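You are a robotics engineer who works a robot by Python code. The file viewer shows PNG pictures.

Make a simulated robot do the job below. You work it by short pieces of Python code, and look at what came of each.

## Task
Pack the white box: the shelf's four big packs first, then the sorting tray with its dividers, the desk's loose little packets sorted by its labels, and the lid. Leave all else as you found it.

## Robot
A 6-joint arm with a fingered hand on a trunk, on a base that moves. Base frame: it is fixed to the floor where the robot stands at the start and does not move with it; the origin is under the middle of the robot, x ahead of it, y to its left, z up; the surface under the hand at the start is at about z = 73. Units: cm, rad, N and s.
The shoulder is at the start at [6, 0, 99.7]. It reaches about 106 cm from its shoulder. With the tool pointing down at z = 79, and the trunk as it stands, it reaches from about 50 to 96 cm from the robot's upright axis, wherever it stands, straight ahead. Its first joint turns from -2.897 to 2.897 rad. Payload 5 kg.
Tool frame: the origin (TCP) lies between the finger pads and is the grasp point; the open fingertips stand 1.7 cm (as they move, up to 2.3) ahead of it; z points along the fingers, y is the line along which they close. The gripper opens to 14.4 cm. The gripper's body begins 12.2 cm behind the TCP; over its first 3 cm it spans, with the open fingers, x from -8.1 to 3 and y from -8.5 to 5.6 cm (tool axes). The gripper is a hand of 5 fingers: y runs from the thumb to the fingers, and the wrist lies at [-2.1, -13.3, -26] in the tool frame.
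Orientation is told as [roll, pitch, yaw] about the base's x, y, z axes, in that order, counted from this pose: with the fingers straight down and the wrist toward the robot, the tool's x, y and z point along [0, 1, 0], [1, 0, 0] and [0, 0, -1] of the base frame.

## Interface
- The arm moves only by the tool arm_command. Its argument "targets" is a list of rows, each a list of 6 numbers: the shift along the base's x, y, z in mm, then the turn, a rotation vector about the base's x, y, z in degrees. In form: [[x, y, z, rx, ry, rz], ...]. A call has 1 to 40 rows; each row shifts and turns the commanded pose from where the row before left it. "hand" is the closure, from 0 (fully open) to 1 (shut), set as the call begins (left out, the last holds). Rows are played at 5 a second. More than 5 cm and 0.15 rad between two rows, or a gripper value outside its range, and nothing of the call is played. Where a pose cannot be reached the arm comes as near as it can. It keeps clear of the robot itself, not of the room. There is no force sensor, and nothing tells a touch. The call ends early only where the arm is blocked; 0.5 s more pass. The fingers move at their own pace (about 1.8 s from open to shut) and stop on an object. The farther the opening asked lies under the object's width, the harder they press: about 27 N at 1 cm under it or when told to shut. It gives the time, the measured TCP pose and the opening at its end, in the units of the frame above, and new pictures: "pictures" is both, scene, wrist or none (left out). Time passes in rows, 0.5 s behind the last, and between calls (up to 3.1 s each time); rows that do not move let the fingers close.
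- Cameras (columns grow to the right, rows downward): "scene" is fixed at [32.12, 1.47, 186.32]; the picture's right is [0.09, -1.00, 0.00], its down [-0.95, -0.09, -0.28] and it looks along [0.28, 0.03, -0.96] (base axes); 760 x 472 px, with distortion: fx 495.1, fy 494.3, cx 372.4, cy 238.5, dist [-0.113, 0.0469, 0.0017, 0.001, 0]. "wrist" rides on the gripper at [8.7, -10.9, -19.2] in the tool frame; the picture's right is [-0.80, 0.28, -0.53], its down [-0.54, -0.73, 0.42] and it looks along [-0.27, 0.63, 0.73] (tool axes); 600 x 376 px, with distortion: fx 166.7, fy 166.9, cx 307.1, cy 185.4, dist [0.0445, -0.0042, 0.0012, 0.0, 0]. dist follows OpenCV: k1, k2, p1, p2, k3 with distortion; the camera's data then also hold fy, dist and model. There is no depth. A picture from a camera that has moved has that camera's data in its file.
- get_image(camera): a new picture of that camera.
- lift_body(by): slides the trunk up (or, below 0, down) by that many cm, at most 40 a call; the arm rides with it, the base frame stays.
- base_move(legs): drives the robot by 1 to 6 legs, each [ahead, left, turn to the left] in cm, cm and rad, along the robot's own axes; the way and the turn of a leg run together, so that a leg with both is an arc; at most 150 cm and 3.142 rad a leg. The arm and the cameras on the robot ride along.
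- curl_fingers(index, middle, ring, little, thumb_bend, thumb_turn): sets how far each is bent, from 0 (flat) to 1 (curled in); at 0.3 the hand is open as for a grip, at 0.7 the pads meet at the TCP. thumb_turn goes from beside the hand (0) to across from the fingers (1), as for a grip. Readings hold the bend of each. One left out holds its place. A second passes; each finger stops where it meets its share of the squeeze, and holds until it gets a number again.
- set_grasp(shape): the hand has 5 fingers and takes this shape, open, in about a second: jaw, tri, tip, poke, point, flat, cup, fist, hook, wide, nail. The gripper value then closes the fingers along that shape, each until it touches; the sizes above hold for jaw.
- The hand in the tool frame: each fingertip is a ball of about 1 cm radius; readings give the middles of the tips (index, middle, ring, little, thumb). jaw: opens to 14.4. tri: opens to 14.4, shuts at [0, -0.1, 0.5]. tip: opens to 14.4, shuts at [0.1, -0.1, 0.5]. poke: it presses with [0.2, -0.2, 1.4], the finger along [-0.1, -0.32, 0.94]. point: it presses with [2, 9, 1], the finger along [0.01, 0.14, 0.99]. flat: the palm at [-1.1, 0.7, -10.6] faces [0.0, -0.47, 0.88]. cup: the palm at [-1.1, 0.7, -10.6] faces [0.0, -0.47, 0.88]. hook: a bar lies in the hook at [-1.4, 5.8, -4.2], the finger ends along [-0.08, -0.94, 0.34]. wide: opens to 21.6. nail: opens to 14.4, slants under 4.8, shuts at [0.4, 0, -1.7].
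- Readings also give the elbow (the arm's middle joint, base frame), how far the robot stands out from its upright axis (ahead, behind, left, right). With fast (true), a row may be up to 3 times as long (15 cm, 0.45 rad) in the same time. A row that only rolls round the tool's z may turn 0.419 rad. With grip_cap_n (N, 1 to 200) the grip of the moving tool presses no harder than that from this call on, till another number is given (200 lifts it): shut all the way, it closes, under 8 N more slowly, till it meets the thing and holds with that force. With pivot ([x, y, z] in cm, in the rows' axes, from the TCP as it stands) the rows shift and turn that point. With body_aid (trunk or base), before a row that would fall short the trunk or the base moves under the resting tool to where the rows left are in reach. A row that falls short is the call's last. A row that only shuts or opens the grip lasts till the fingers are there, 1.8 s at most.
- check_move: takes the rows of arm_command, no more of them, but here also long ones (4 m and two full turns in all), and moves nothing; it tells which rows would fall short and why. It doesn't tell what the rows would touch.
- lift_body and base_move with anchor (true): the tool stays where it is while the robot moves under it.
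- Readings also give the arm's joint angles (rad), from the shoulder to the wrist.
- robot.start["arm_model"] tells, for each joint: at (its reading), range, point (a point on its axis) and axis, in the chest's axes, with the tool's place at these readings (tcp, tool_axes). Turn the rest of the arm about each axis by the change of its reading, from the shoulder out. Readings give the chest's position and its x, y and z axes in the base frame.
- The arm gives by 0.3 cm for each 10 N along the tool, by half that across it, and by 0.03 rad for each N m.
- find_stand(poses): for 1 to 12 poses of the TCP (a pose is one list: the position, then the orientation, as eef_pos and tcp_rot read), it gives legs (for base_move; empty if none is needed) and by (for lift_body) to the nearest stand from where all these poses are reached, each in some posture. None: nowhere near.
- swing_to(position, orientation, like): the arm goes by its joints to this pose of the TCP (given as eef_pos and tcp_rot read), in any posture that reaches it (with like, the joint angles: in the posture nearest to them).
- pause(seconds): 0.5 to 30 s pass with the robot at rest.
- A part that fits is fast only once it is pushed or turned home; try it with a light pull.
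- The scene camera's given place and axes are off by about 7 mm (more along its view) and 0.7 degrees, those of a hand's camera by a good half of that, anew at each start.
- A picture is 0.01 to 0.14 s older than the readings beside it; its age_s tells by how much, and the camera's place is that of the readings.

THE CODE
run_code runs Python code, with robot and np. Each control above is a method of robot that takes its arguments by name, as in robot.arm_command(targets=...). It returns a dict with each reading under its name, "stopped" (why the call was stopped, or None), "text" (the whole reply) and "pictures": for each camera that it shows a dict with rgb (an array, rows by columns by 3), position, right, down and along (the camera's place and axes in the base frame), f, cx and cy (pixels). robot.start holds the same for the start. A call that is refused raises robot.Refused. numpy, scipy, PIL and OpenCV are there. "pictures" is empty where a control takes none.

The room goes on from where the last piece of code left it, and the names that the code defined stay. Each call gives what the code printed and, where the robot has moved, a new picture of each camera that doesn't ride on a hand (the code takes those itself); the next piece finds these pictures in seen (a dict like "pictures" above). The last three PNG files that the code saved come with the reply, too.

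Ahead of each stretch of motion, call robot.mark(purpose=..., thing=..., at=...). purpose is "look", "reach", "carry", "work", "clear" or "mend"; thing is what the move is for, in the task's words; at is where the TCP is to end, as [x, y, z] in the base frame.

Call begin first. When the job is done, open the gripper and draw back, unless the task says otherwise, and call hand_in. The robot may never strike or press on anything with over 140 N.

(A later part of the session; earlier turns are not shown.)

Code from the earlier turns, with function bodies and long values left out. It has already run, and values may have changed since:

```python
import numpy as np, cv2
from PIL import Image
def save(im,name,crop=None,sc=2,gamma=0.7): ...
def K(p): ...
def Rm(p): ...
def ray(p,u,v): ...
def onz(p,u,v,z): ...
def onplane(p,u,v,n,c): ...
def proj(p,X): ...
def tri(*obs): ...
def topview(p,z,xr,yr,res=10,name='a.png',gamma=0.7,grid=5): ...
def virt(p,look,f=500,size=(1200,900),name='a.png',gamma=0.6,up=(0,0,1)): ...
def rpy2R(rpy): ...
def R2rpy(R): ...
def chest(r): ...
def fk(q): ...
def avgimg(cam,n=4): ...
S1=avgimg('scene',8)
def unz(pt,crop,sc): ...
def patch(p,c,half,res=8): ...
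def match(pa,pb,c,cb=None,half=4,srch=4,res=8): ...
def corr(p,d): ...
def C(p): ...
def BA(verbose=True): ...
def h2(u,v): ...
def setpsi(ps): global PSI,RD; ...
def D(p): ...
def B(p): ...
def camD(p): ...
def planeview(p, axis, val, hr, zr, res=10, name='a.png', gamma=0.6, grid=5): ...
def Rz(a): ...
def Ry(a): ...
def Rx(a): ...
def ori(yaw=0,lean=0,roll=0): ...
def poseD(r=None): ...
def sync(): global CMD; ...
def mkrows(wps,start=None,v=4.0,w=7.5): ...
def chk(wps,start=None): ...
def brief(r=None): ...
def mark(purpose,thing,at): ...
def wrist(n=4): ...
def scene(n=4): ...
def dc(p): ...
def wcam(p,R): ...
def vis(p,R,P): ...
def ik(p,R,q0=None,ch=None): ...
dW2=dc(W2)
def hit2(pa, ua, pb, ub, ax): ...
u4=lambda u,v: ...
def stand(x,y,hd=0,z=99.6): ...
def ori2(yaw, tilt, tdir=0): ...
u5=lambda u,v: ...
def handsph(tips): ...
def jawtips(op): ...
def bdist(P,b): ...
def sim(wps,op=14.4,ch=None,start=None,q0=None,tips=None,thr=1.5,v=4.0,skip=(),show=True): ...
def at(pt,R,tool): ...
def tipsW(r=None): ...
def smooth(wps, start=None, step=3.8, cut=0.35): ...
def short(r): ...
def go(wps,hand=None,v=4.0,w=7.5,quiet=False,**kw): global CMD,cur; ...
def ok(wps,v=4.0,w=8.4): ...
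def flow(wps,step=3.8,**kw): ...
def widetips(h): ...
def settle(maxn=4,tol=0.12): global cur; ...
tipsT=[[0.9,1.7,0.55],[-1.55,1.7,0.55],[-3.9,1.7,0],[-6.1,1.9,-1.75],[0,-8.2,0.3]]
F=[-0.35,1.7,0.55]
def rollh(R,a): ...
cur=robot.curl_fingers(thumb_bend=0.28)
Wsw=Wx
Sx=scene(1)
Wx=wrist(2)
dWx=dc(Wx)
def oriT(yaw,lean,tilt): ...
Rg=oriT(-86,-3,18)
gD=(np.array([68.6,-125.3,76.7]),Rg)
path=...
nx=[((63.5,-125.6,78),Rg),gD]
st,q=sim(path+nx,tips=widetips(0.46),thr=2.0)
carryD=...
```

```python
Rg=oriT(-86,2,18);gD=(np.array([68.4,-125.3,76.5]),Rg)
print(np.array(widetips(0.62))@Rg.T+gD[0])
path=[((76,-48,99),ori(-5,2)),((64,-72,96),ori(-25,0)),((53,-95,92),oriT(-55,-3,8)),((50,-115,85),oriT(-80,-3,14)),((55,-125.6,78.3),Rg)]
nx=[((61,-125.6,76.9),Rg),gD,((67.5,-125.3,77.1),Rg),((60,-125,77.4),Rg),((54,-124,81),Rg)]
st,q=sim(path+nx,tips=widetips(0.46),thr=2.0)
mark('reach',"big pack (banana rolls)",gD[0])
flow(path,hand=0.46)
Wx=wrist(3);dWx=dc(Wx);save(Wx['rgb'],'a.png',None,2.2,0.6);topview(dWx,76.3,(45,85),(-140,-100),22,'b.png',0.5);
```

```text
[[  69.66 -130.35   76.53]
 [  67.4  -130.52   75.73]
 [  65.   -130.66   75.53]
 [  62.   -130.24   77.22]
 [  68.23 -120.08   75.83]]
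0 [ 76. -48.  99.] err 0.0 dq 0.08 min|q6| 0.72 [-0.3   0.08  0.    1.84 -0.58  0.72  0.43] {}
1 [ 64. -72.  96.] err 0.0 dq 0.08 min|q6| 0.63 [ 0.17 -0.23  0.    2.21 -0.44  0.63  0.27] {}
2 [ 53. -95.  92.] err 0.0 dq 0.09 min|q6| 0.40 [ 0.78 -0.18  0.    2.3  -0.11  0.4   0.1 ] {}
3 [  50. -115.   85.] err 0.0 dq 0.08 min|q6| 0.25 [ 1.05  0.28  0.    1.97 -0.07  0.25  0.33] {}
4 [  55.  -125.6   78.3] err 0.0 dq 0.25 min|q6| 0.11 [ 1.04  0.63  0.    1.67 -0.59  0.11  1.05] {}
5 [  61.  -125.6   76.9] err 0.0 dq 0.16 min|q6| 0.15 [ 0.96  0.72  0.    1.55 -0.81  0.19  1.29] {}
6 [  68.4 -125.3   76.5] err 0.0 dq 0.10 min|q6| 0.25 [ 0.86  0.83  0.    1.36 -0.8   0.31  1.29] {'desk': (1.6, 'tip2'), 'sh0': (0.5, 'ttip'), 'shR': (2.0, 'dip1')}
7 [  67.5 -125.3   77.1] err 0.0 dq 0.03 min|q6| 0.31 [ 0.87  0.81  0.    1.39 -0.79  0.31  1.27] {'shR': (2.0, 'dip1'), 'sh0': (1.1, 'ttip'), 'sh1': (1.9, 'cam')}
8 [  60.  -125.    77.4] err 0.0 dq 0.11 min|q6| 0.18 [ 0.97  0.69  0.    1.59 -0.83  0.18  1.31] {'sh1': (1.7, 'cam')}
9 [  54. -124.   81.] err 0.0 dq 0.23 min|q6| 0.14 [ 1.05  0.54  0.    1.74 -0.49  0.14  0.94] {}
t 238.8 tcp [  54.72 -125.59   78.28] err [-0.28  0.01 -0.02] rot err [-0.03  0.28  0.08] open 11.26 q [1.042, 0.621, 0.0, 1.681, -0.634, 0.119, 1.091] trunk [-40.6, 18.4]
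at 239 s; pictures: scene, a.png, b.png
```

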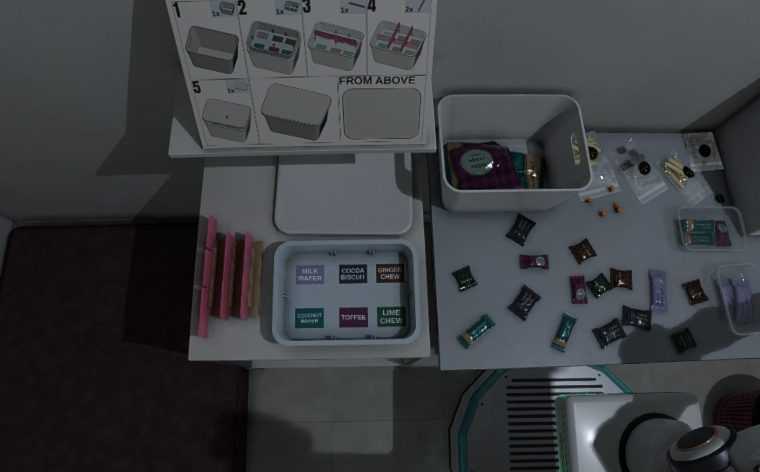

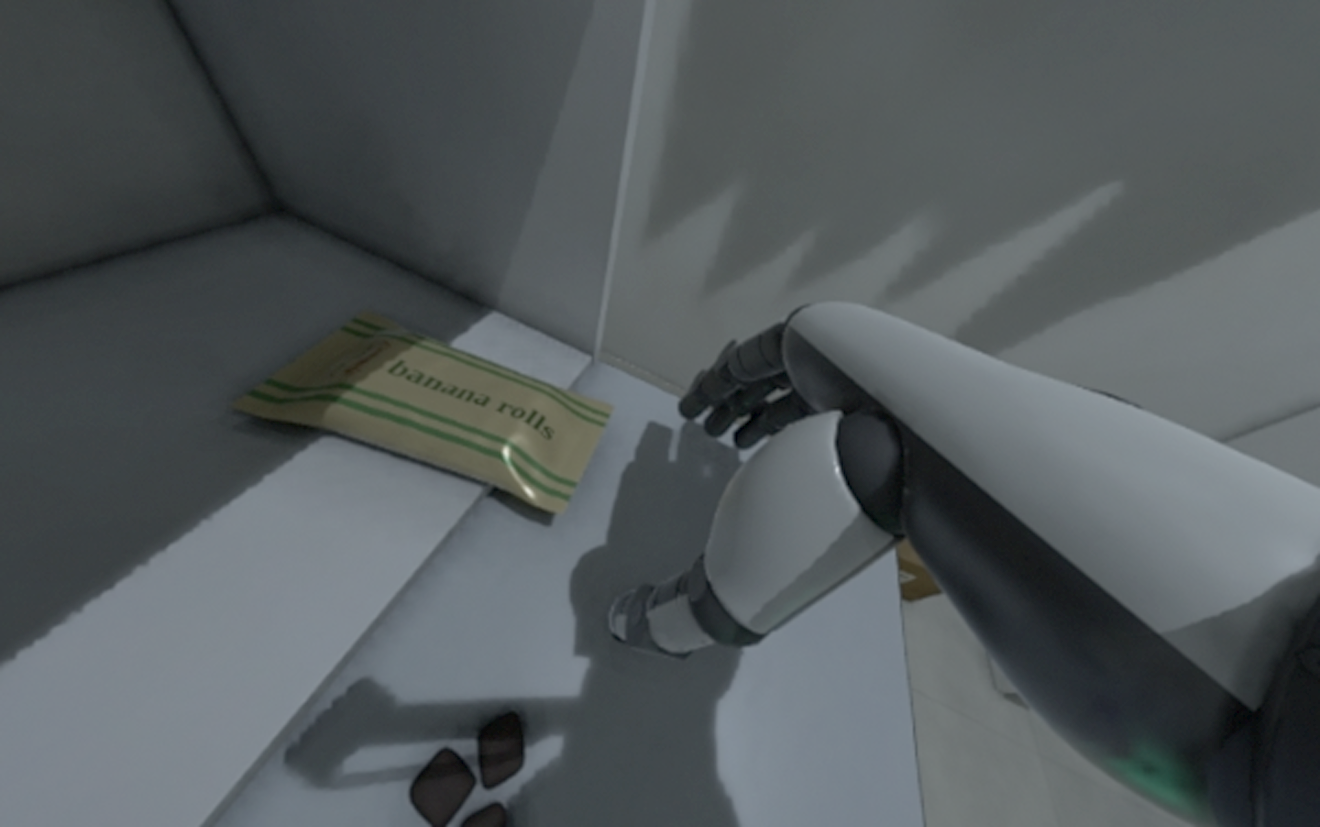

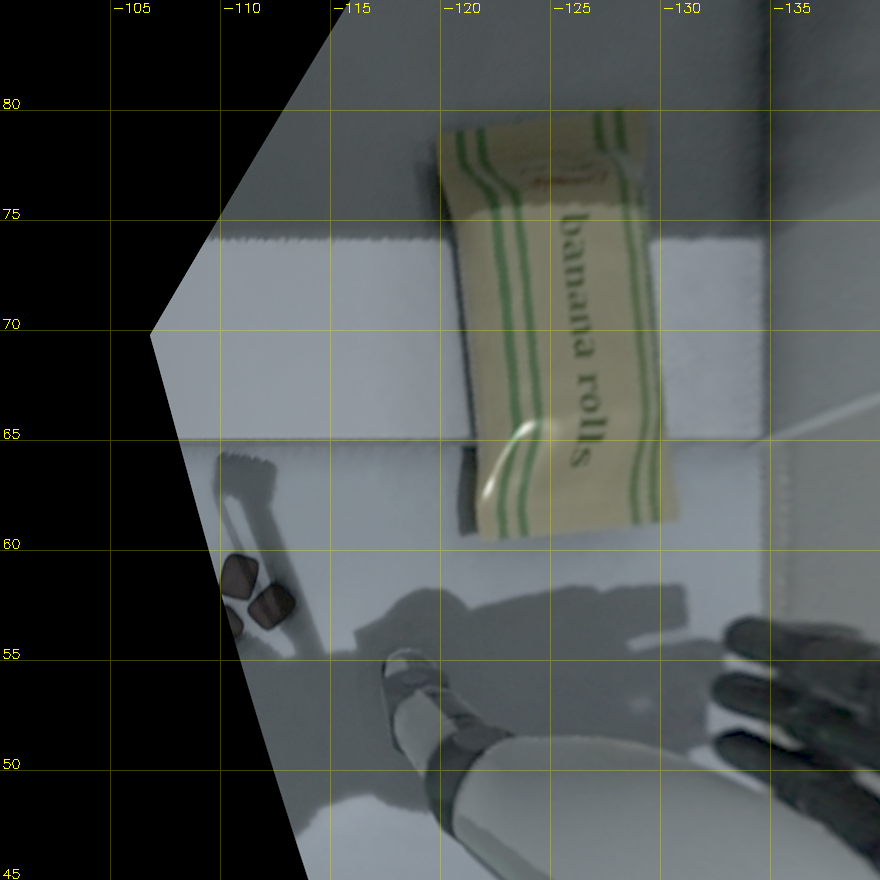

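```python
sync()
gD=(np.array([68.5,-125.5,76.45]),Rg)
go([((61,-126.1,76.9),Rg,2.5),(*gD,2.0)],quiet=True)
go([(None,None)],hand=1.0,grip_cap_n=18);print(cur['fingertips'])
```

```text
t 242.9 tcp [  68.74 -125.36   76.35] err [ 0.24  0.14 -0.1 ] rot err [ 0.1  -0.06 -0.07] open 6.82 q [0.855, 0.834, 0.0, 1.36, -0.812, 0.316, 1.297] trunk [-40.6, 18.4]  
[[0.85, 4.28, 0.66], [-1.55, 4.41, 0.62], [-3.9, 4.57, 0.01], [-5.99, 4.13, -1.7], [0.01, -4.56, 0.37]]
at 243 s; pictures: scene
```

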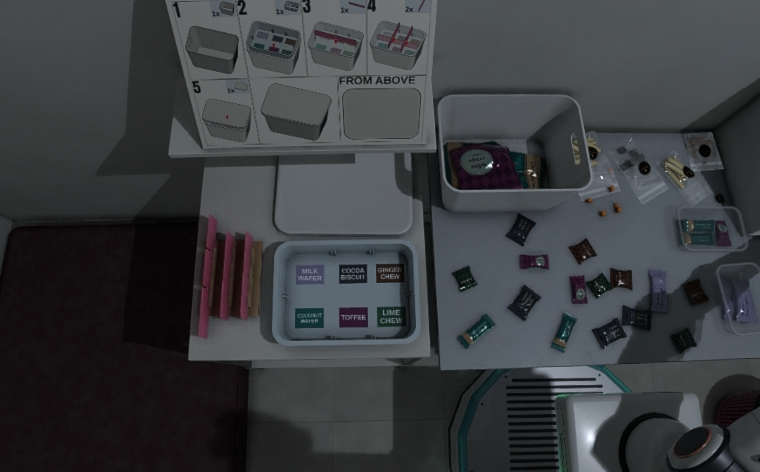

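```python
Wx=wrist(3);dWx=dc(Wx);virt(dWx,(69,-125,76),700,(1000,800),'a.png',0.45);
```

```text
at 245 s; pictures: a.png
```

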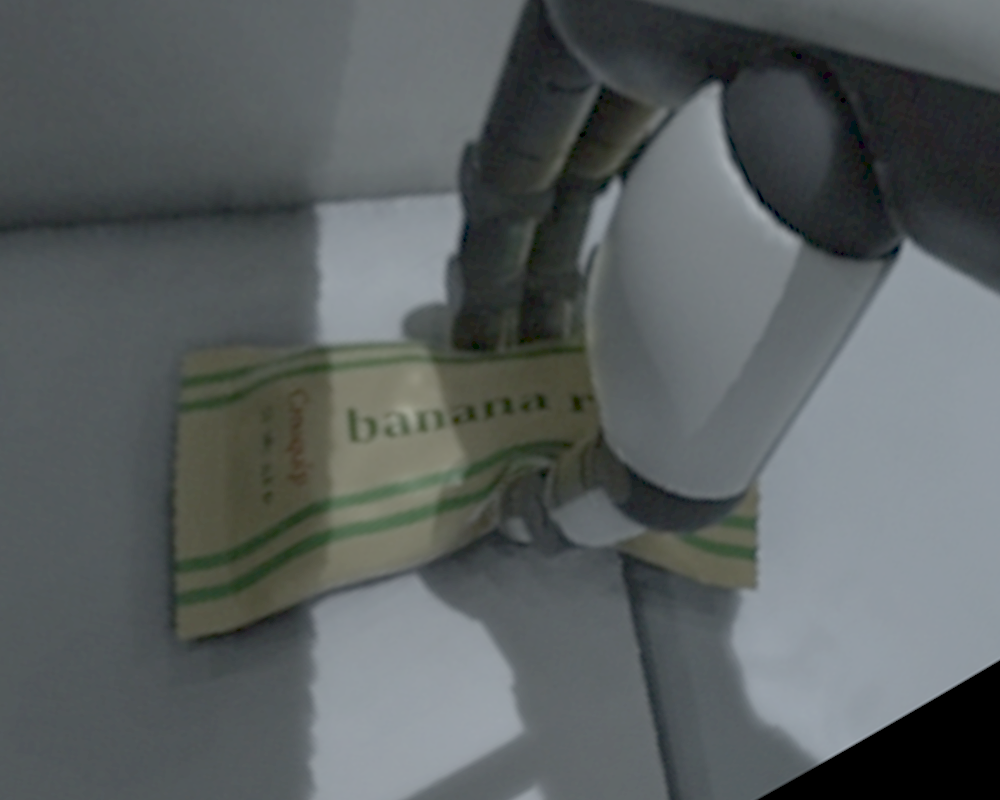

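```python
mark('carry',"big pack (banana rolls) into the white box",(81.5,-41.5,81))
go([((67.8,-125.5,77.2),Rg,0.8),((60,-125.2,77.6),Rg,2.2),((54,-124,81.5),Rg,2.5)]);print(cur['fingertips'])
Wx=wrist(2);dWx=dc(Wx);virt(dWx,(55,-124,79),600,(1000,800),'a.png',0.45);
```

```text
t 247.3 tcp [  54.17 -124.01   81.43] err [ 0.17 -0.01 -0.07] rot err [ 0.11 -0.23 -0.06] open 0.01 q [1.042, 0.527, 0.0, 1.742, -0.475, 0.145, 0.923] trunk [-40.6, 18.4]  
[[0.81, 0.29, 0.6], [-1.52, 0.42, 0.55], [-3.86, 0.31, 0.11], [-6.0, 0.57, -1.74], [0.34, -1.98, 0.4]]
at 247 s; pictures: scene, a.png
```

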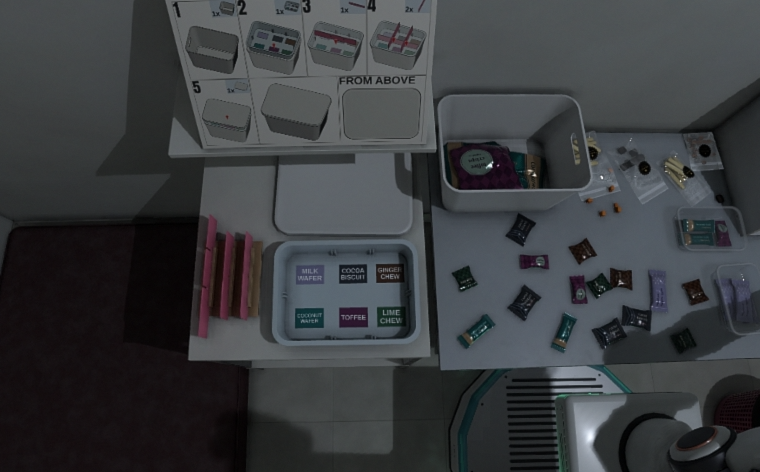

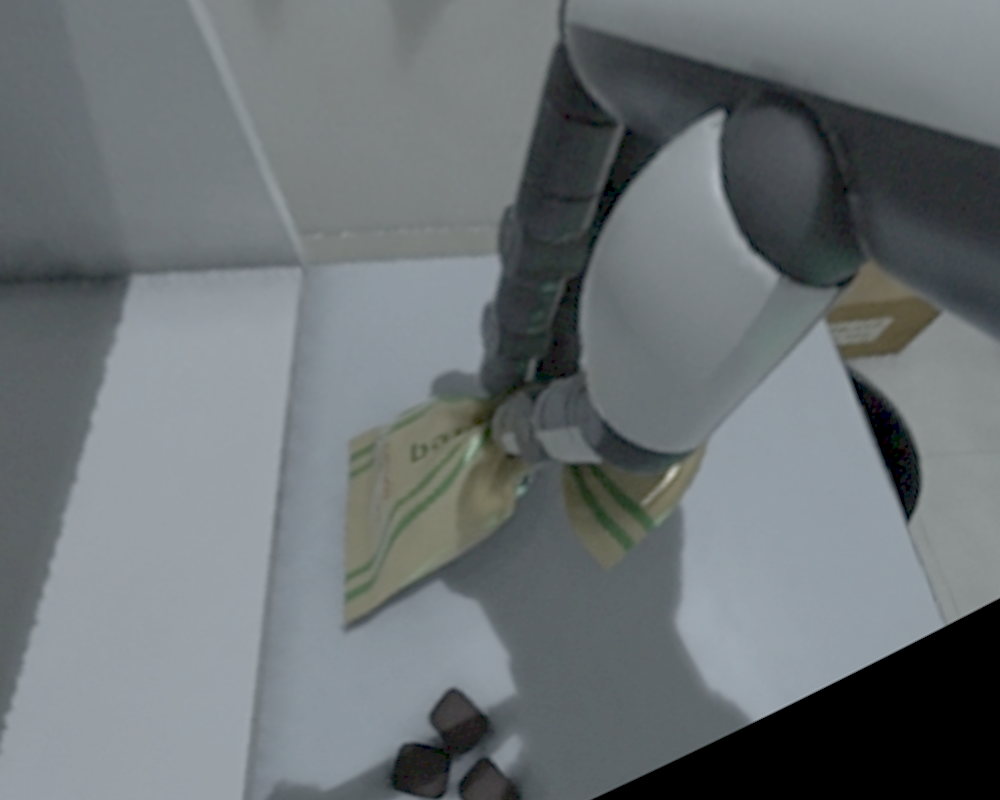

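```python
Wx=wrist(6);dWx=dc(Wx);virt(dWx,(55,-124,79.5),1200,(1200,900),'a.png',0.45);topview(dWx,74.2,(35,70),(-140,-105),24,'b.png',0.5);
```

```text
at 251 s; pictures: a.png, b.png
```

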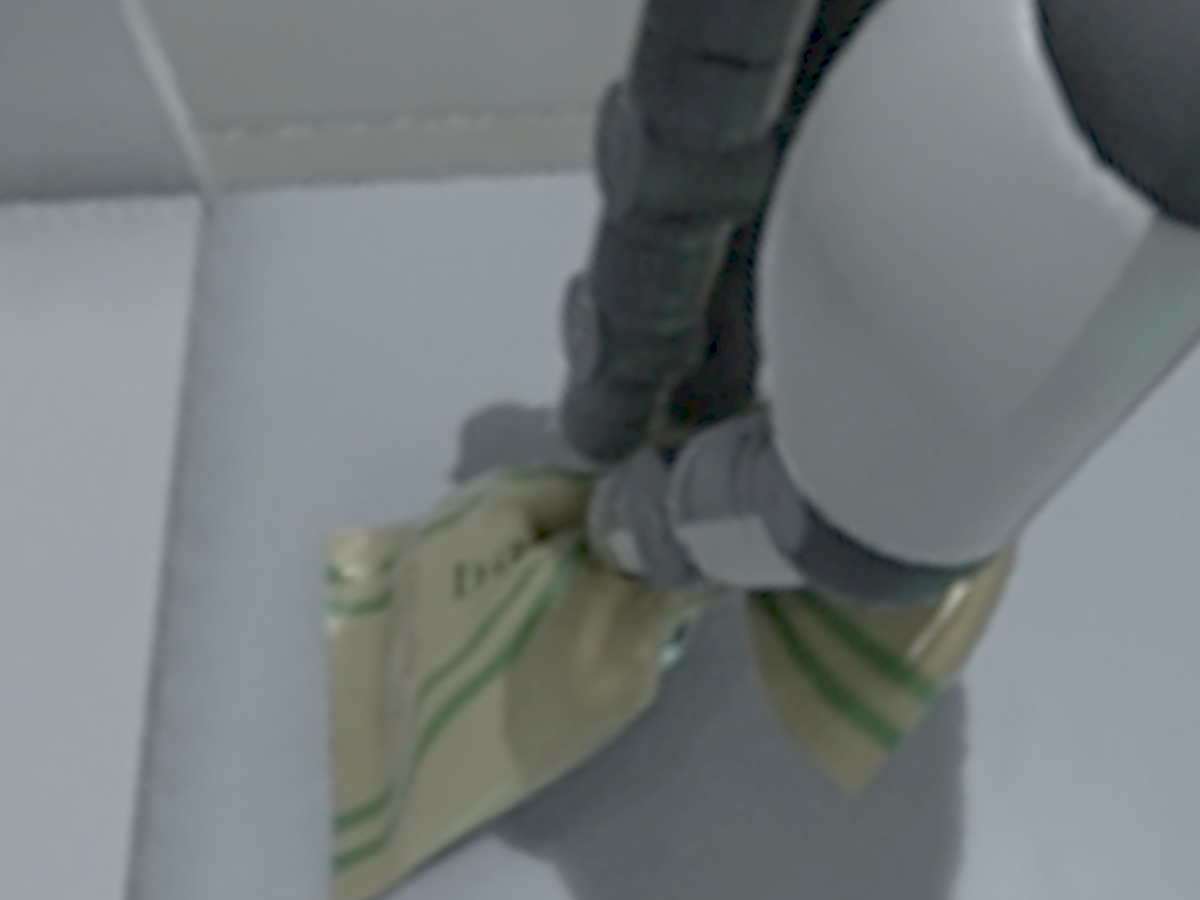

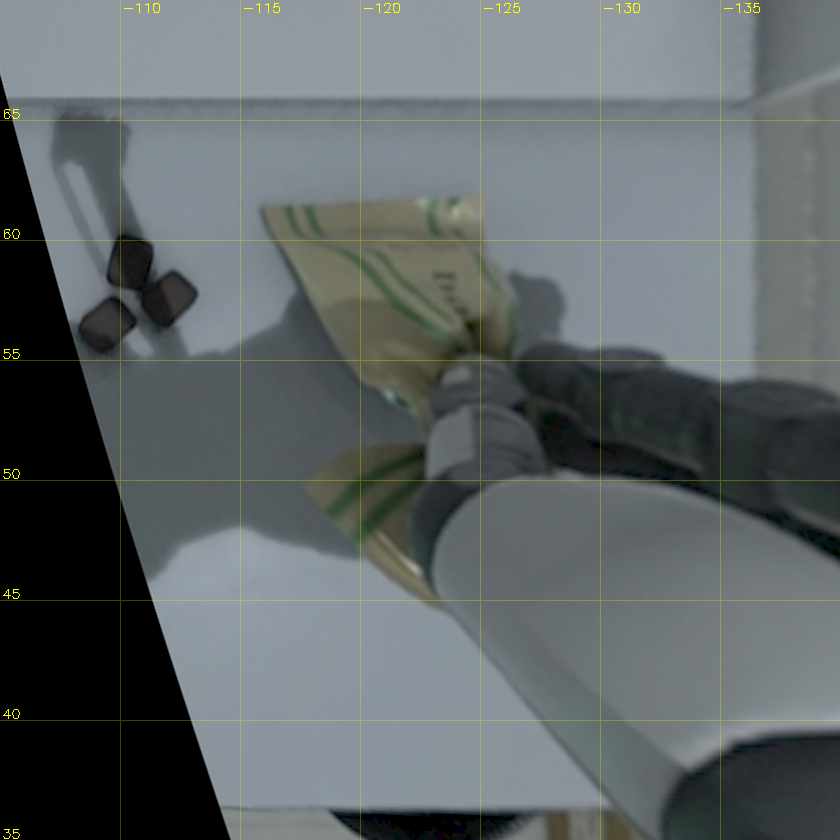

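```python
mark('mend',"big pack (banana rolls): to the desk's edge for a deep grip",(39,-124,76.5))
sync()
R2=oriT(-84,-3,10)
path=[((47,-124.5,80),oriT(-85,0,14)),((39,-124,76.6),R2)]
sim(path,op=1,thr=2)
flow(path,step=2.2)
go([(None,None)],hand=0.48,quiet=True)
go([(CMD[0]+[-1,0,6],None,2.0)])
Wx=wrist(2);dWx=dc(Wx);virt(dWx,(40,-120,75),500,(1000,800),'a.png',0.45);topview(dWx,74.8,(22,62),(-140,-100),22,'b.png',0.5);
```

```text
0 [  47.  -124.5   80. ] err 0.0 dq 0.27 min|q6| 0.15 [ 1.15  0.51  0.    1.79 -0.09  0.16  0.4 ] {}
1 [  39.  -124.    76.6] err 0.0 dq 0.17 min|q6| 0.17 [ 1.27  0.52  0.    1.84  0.22  0.18 -0.07] {'desk': (1.6, 'tip1')}
t 252.7 tcp [  39.26 -123.9    76.85] err [0.26 0.1  0.25] rot err [-0.19 -0.1  -0.11] open 0.01 q [1.265, 0.508, 0.0, 1.847, 0.213, 0.18, -0.058] trunk [-40.6, 18.4]  
t 255.1 tcp [  37.95 -123.79   82.73] err [-0.05  0.21  0.13] rot err [-0.15  0.14 -0.1 ] open 11.04 q [1.283, 0.403, 0.0, 1.833, 0.096, 0.318, -0.024] trunk [-40.6, 18.4]
at 255 s; pictures: scene, a.png, b.png
```

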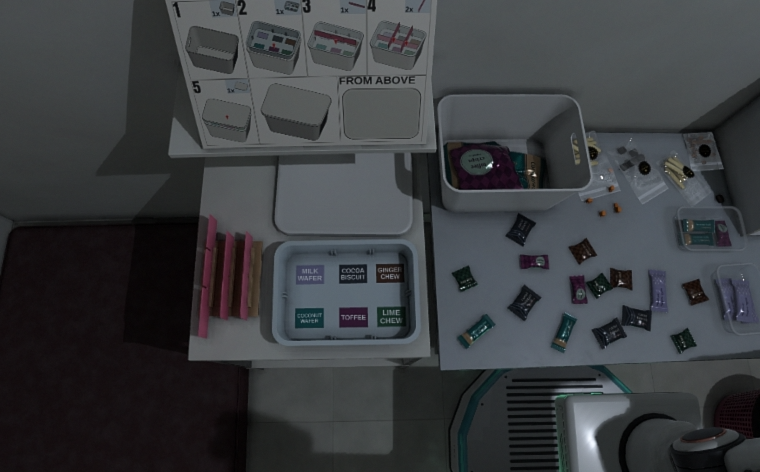

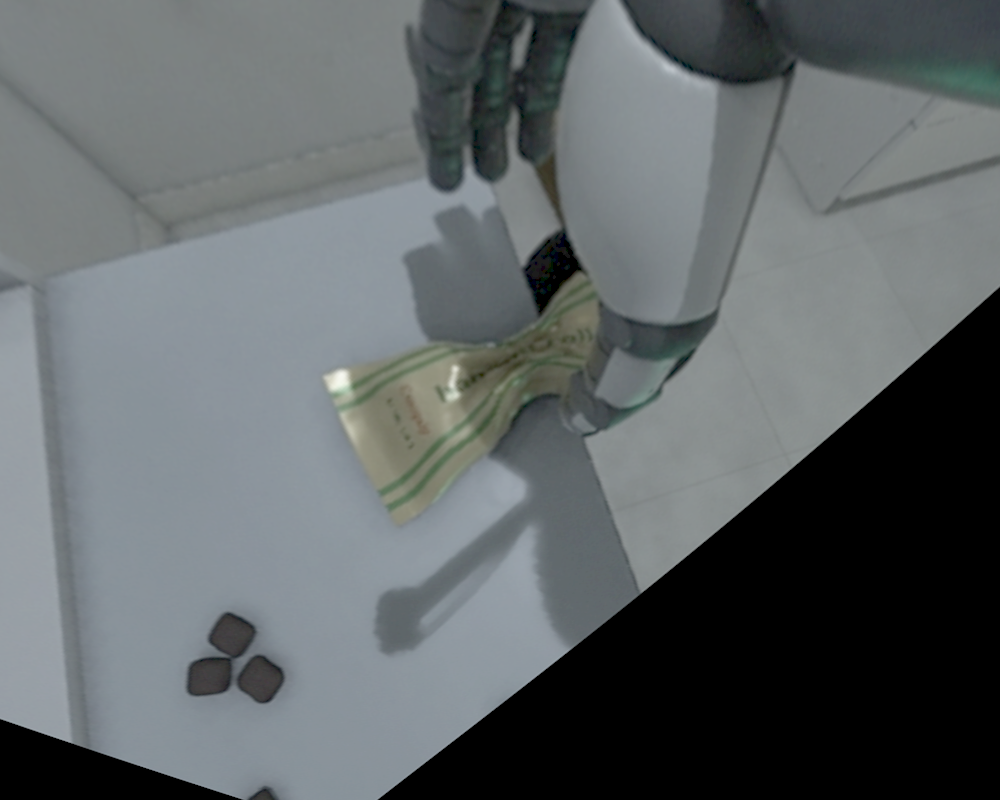

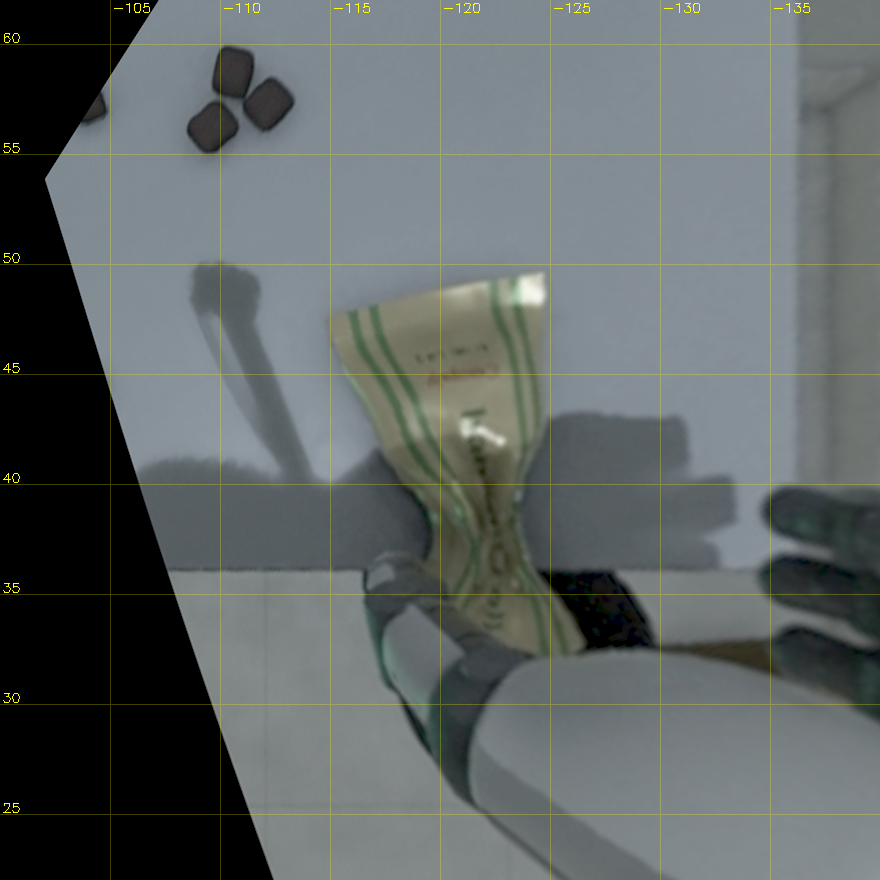

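```python
sync()
Rg=rollh(ori(7,47),12)
path=[((34,-122,87),rollh(ori(-52,10),4)),at((29,-121.5,85),rollh(ori(-14,36),10),F),at((31,-121.6,80.5),Rg,F)]
nx=[at((35,-121.6,79.8),Rg,F),at((37.8,-121.6,77),Rg,F),at((36.7,-121.6,75.6),Rg,F)]
st,q=sim(path+nx,tips=tipsT,thr=2.5);assert ok(smooth(path)+nx)
flow(path,hand=0.93)
cur=robot.curl_fingers(thumb_bend=0.25);print(tipsW())
Wx=wrist(2);dWx=dc(Wx);virt(dWx,(36,-121,75),700,(1000,800),'a.png',0.45);
```

```text
0 [  34. -122.   87.] err 0.0 dq 0.40 min|q6| 0.29 [ 1.45  0.28  0.    1.96  1.08  0.5  -1.64] {}
1 [  27.5  -120.59   84.52] err 0.0 dq 0.29 min|q6| 0.69 [ 1.81  0.71  0.    1.66  0.85  1.65 -2.67] {}
2 [  29.39 -121.24   79.73] err 0.0 dq 0.16 min|q6| 1.77 [ 1.76  1.15  0.    1.12  0.49  2.19 -2.88] {}
3 [  33.39 -121.24   79.03] err 0.0 dq 0.04 min|q6| 2.11 [ 1.71  1.14  0.    1.16  0.58  2.11 -2.85] {}
4 [  36.19 -121.24   76.23] err 0.0 dq 0.06 min|q6| 2.06 [ 1.66  1.19  0.    1.14  0.63  2.06 -2.84] {}
5 [  35.09 -121.24   74.83] err 0.0 dq 0.03 min|q6| 2.07 [ 1.68  1.22  0.    1.12  0.61  2.07 -2.86] {'desk': (1.2, 'tip2')}
t 258.9 tcp [  29.58 -121.61   79.56] err [ 0.19 -0.37 -0.17] rot err [-0.07  0.02  0.14] open 1.53 q [1.761, 1.155, 0.0, 1.108, 0.492, 2.196, -2.878] trunk [-40.6, 18.4]  
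[[  31.16 -120.82   80.58]
 [  31.37 -123.18   80.21]
 [  31.33 -125.57   79.95]
 [  30.39 -127.92   80.94]
 [  24.29 -121.94   73.56]]
at 260 s; pictures: scene, a.png
```

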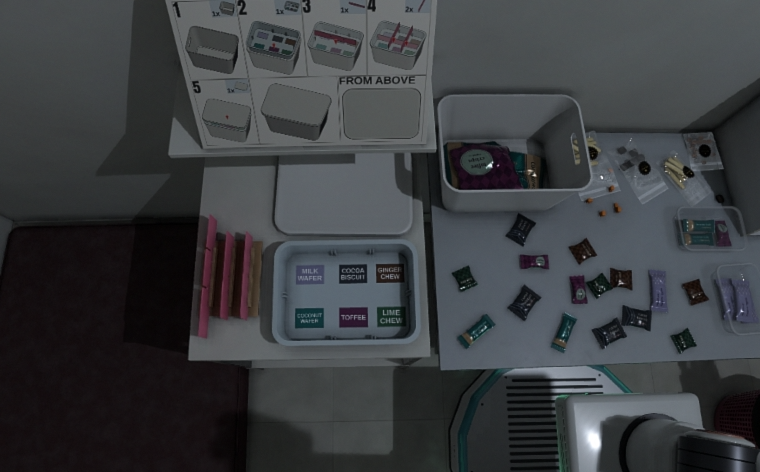

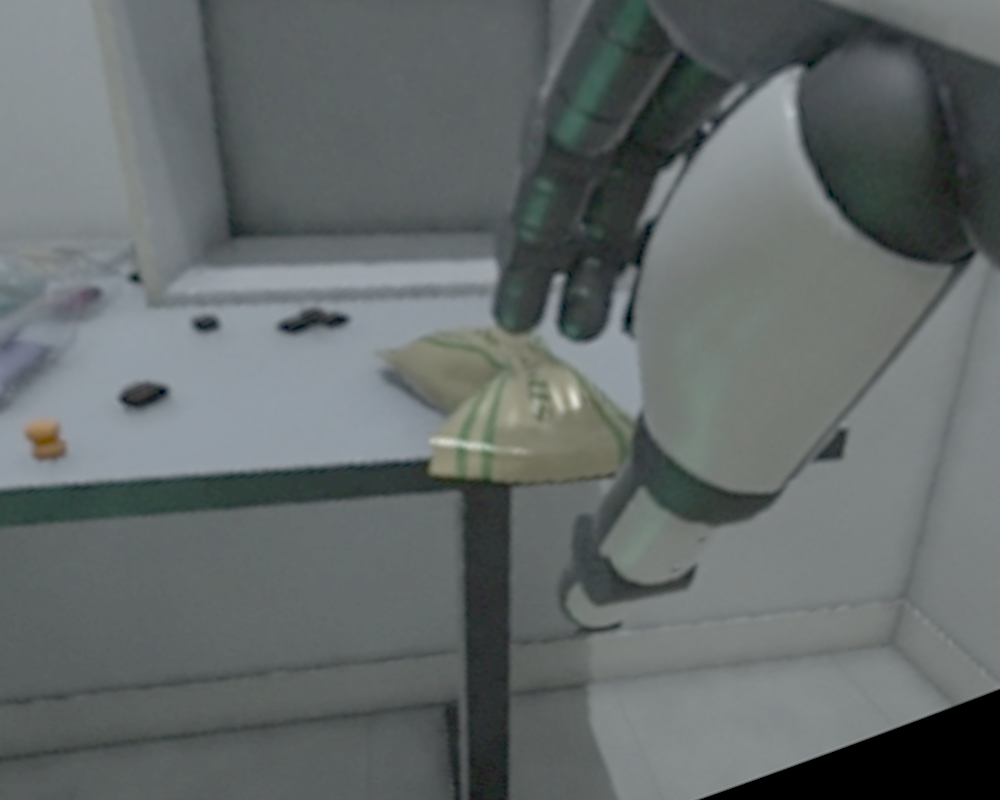

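```python
sync()
go([(*at((34.5,-121.7,79.5),Rg,F),2.0),(*at((37.3,-121.7,77),Rg,F),1.3),(*at((36.6,-121.7,75.7),Rg,F),0.8)]);print(tipsW())
go([(None,None)],hand=1.0,grip_cap_n=25);print(cur['fingertips'])
```

```text
t 262.2 tcp [  34.81 -121.2    75.27] err [-0.18  0.14  0.34] rot err [ 0.11 -0.17  0.06] open 9.14 q [1.684, 1.215, 0.0, 1.126, 0.607, 2.08, -2.864] trunk [-40.6, 18.4]  
[[  36.38 -120.43   76.28]
 [  36.73 -122.84   76.04]
 [  36.55 -125.18   75.65]
 [  35.61 -127.53   76.62]
 [  28.9  -121.53   68.82]]
t 264.7 tcp [  34.85 -121.18   75.23] err [-0.15  0.15  0.3 ] rot err [ 0.13 -0.    0.06] open 1.43 q [1.684, 1.213, 0.0, 1.126, 0.606, 2.079, -2.864] trunk [-40.6, 18.4]  
[[0.86, 0.39, 0.62], [-1.57, 1.94, 0.62], [-4.02, 0.55, 0.09], [-6.07, 0.54, -1.7], [0.04, -3.11, 0.43]]
at 265 s; pictures: scene
```

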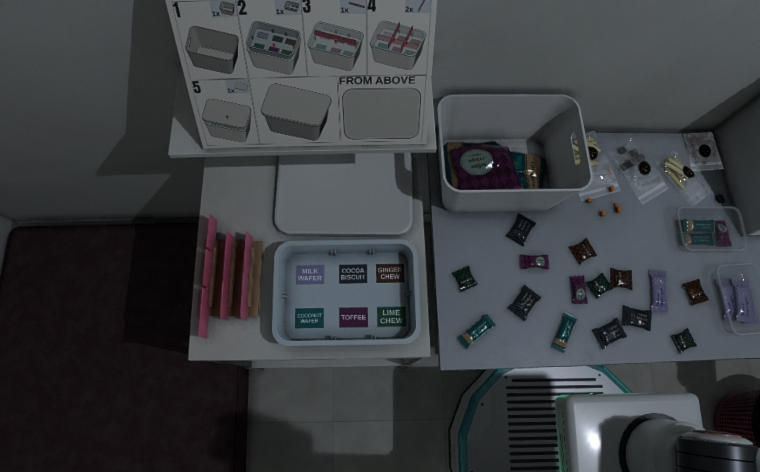

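```python
Wx=wrist(3);dWx=dc(Wx);virt(dWx,(36,-121,75),800,(1000,800),'a.png',0.45);
```

```text
at 266 s; pictures: a.png
```

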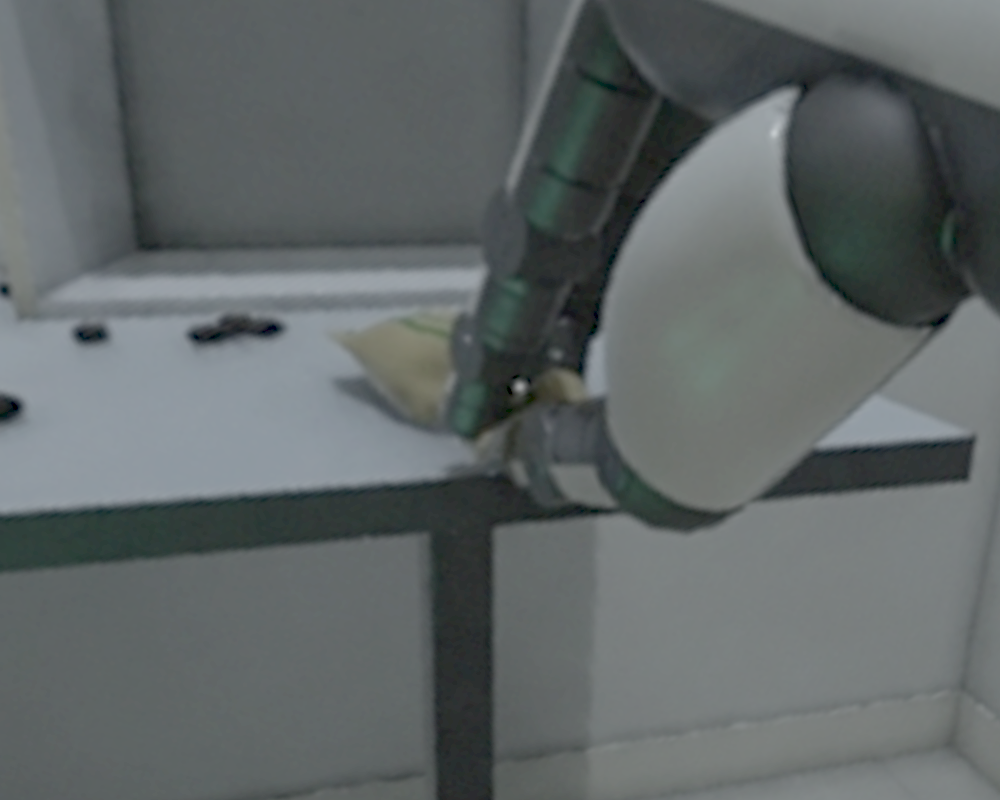

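```python
mark('carry',"big pack (banana rolls) into the white box",(81,-42.5,81))
sync();p0=CMD[0].copy()
go([(p0+[0,0,2],None,0.7),(p0+[2.5,0,7],None,1.5),(p0+[7,1,12],rollh(ori(4,40),9),2.5)]);print(cur['fingertips'])
Wx=wrist(1);dWx=dc(Wx);virt(dWx,CMD[0]+[2,0,-2],600,(1000,800),'a.png',0.45);
```

```text
t 269.0 tcp [  41.81 -120.13   86.99] err [-0.04  0.06 -0.24] rot err [ 0.35  0.01 -0.13] open 0.13 q [1.569, 0.829, 0.0, 1.417, 0.768, 1.813, -2.656] trunk [-40.6, 18.4]  
[[1.03, 0.22, 0.49], [-1.69, 1.45, 0.62], [-3.91, 0.47, 0.11], [-6.07, 0.54, -1.7], [-0.76, -1.26, 0.17]]
at 269 s; pictures: scene, a.png
```

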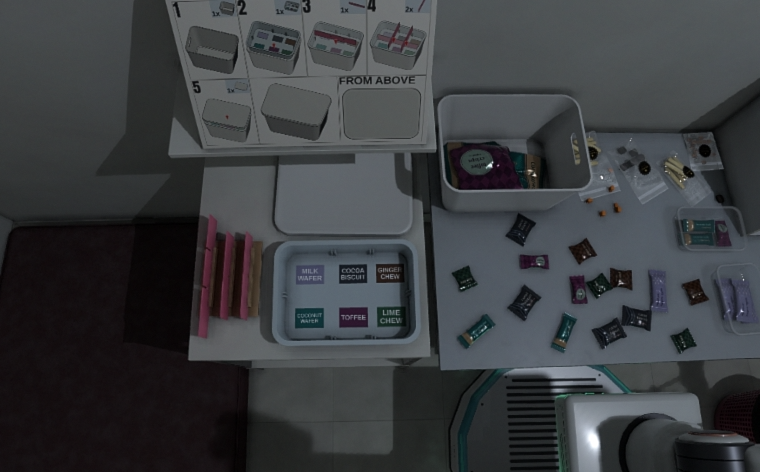

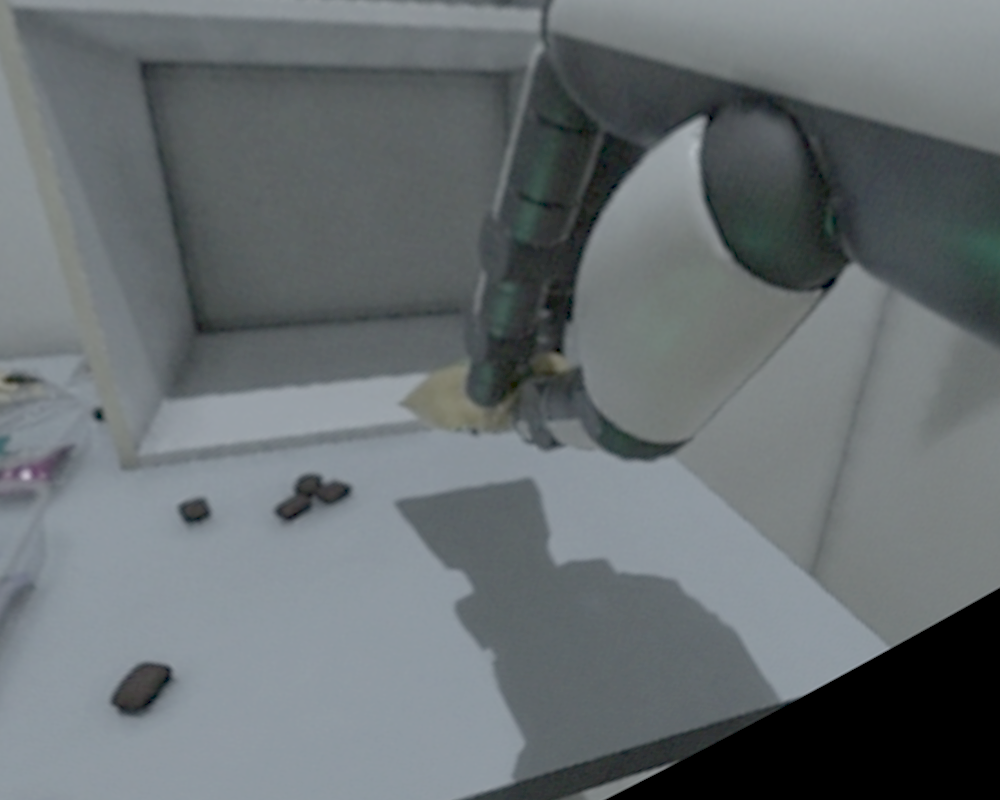

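```python
sync()
path=[((48,-104,91),rollh(ori(0,32),4)),((54,-86,94),ori(0,22)),((66,-68,101),ori(0,18)),((76,-52,104),ori(0,17)),((80.5,-41.5,102),ori(0,12))]
flow(path,step=3.6);print(cur['fingertips'])
Wx=wrist(1);dWx=dc(Wx);save(Wx['rgb'],'a.png',None,2.2,0.6)
Sx=scene(1);save(Sx['rgb'],'b.png',(400,40,660,280),4)
```

```text
t 278.4 tcp [ 80.63 -41.51 101.78] err [ 0.13 -0.01 -0.22] rot err [-0.11  0.2   0.18] open 0.12 q [-0.4, 0.136, 0.0, 1.765, -0.754, 0.583, 0.646] trunk [-40.6, 18.4]  
[[1.08, 0.39, 0.61], [-1.62, 1.73, 0.74], [-3.97, 0.42, 0.13], [-6.07, 0.54, -1.7], [-0.77, -0.7, 0.1]]
at 279 s; pictures: scene, a.png, b.png
```

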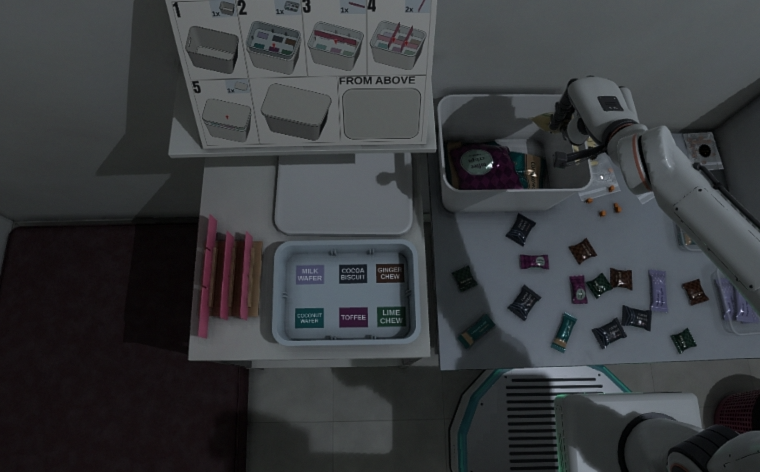

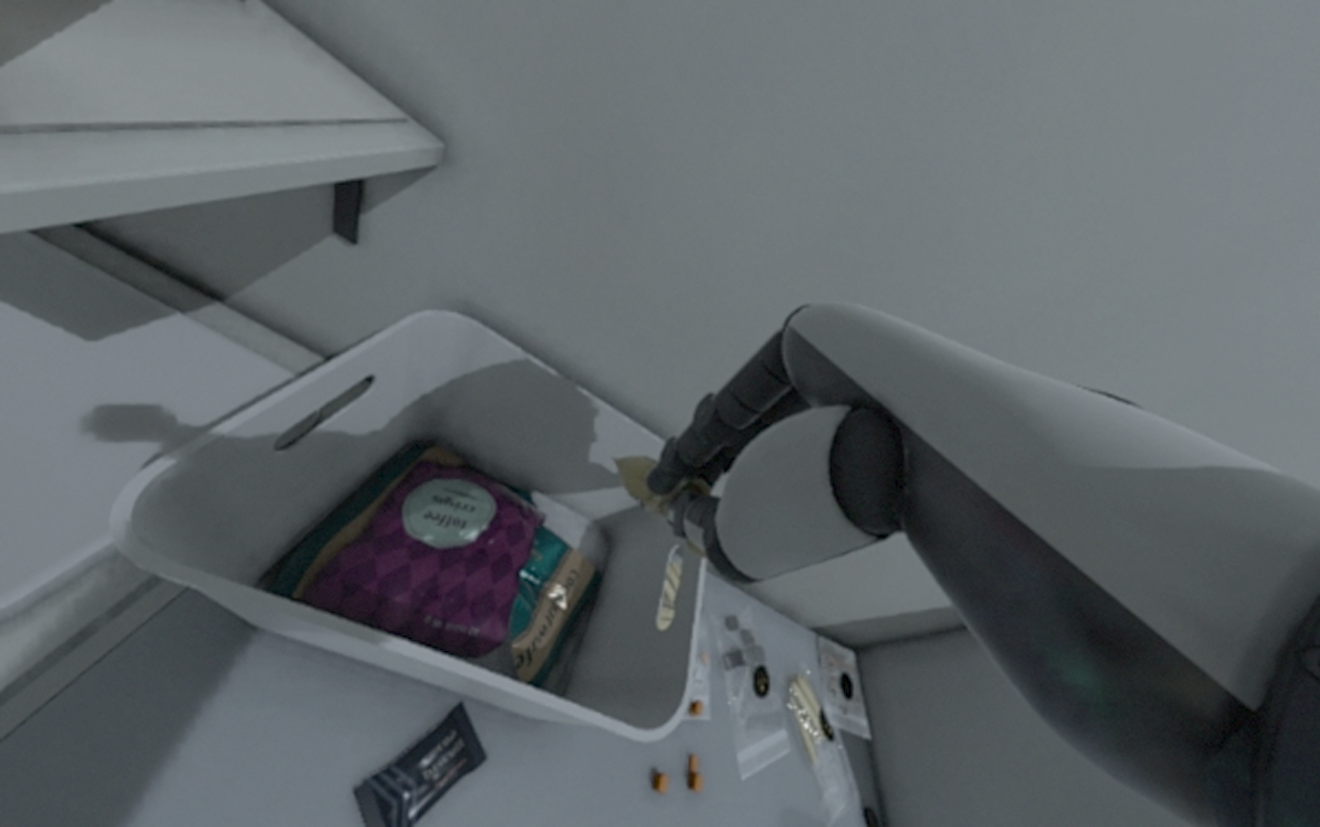

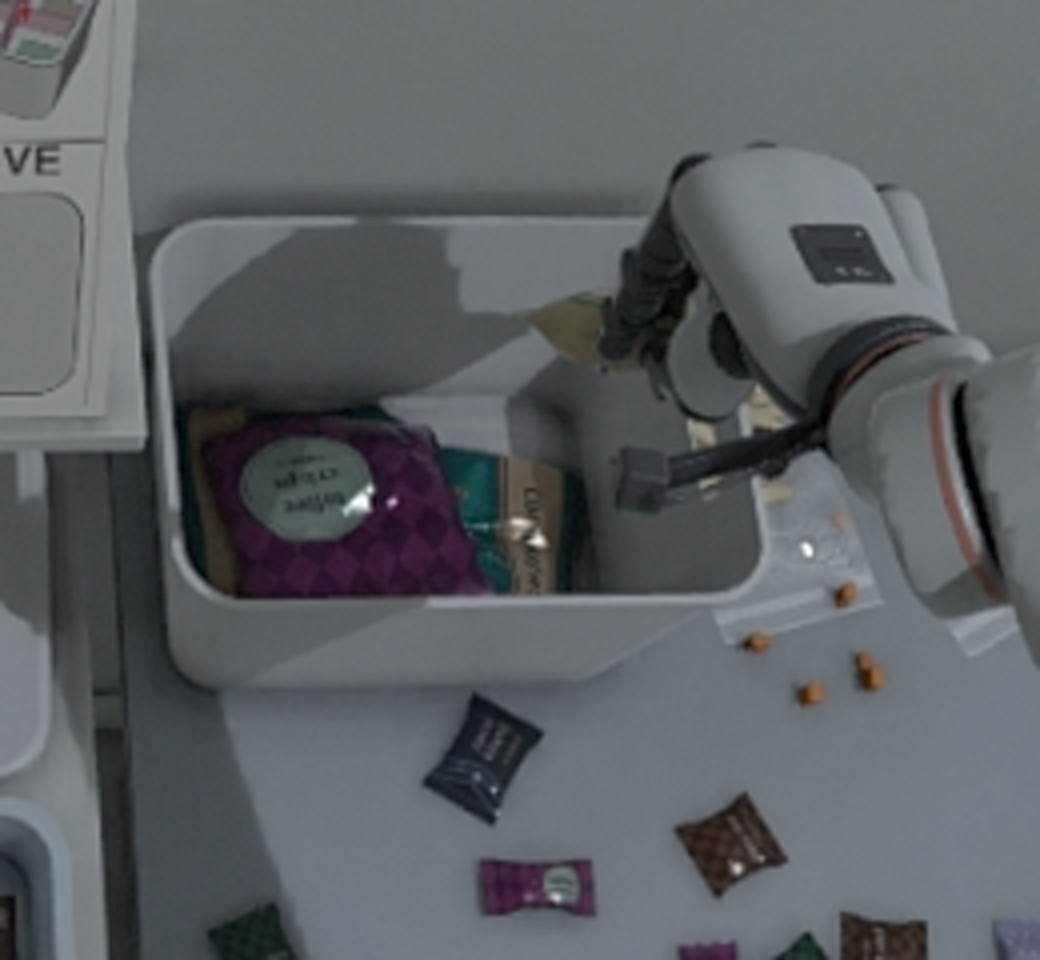

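```python
sync()
path=[((83,-40.8,94),ori(0,13)),((83.3,-40.8,86),ori(0,12)),((82,-40.8,80),ori(0,8))]
sim(path,op=1,thr=2.5);sim([path[-1]],op=8,start=path[-1],thr=2.5)
flow(path,step=2.5)
mark('clear',"big pack in the white box",(81,-41,98))
go([(None,None)],hand=0.6,quiet=True)
go([((82,-40.8,85),ori(0,3),1.8),((81,-41,97),ori(0,2))])
Wx=wrist(2);dWx=dc(Wx);virt(dWx,(82,-38,76),600,(900,700),'a.png')
```

```text
0 [ 83.  -40.8  94. ] err 0.0 dq 0.14 min|q6| 0.42 [-0.4   0.26  0.    1.81 -1.01  0.42  1.01] {}
1 [ 83.3 -40.8  86. ] err 0.0 dq 0.16 min|q6| 0.33 [-0.39  0.38  0.    1.85 -1.37  0.33  1.44] {'boxR': (2.2, 'dip3')}
2 [ 82.  -40.8  80. ] err 0.0 dq 0.05 min|q6| 0.30 [-0.39  0.47  0.    1.87 -1.44  0.3   1.54] {'boxR': (1.2, 'body'), 'boxR2': (1.3, 'tip3'), 'boxF': (1.6, 'body')}
0 [ 82.  -40.8  80. ] err 0.0 dq 0.90 min|q6| 0.30 [-0.39  0.47  0.    1.87 -1.44  0.3   1.54] {'boxF': (1.6, 'body'), 'boxR': (1.2, 'body'), 'boxF2': (1.8, 'tmid'), 'boxR2': (1.3, 'tip3')}
t 284.5 tcp [ 81.89 -40.93  80.18] err [-0.11 -0.13  0.18] rot err [-0.45 -0.48  0.25] open 0.06 q [-0.393, 0.461, 0.0, 1.874, -1.473, 0.304, 1.569] trunk [-40.6, 18.4]  
t 287.9 tcp [ 80.95 -41.2   97.21] err [-0.05 -0.2   0.21] rot err [-0.06 -0.29  0.09] open 8.66 q [-0.377, 0.265, 0.0, 1.646, -0.572, 0.709, 0.417] trunk [-40.6, 18.4]
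at 288 s; pictures: scene, a.png
```

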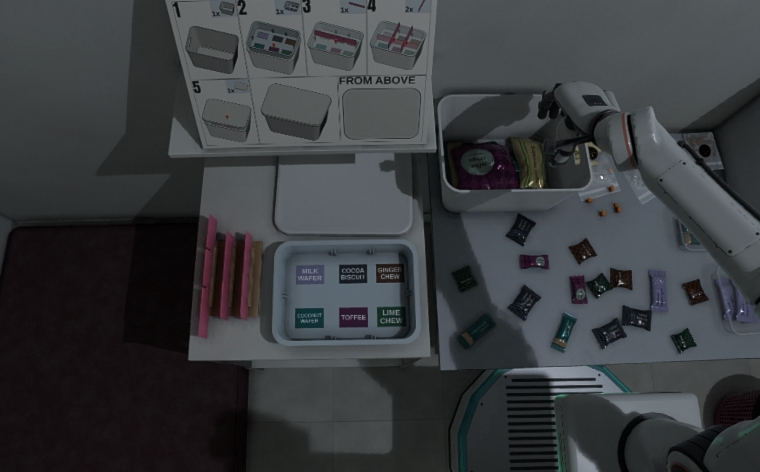

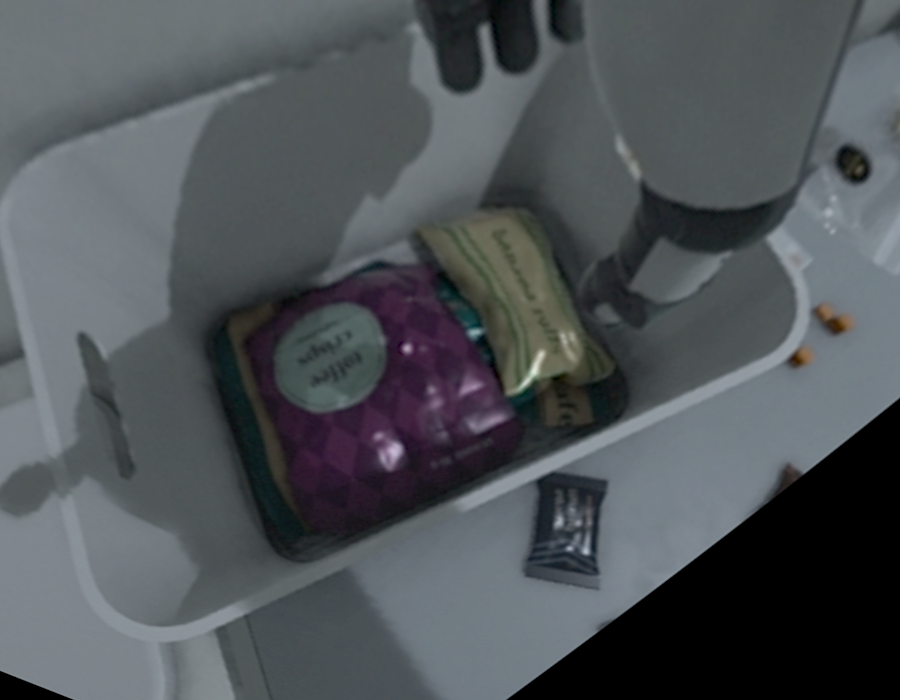

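```python
Wbox5=Wx
a_=topview(dW2,73.8,(30,70),(-138,-84),16,None,0.5);b_=topview(dc(Wsw),73.8,(30,70),(-138,-84),16,None,0.5)
Image.fromarray(np.hstack([a_,b_])).save('a.png')
save(Wsw['rgb'],'b.png',None,2.5,0.5)
Sx=scene(6)
a_=topview(dc(S1),77.5,(35,80),(-98,-70),20,None,0.6);b_=topview(dc(Sx),77.5,(35,80),(-98,-70),20,None,0.6)
Image.fromarray(np.hstack([a_,b_])).save('c.png')
```

```text
at 288 s; pictures: a.png, b.png, c.png
```

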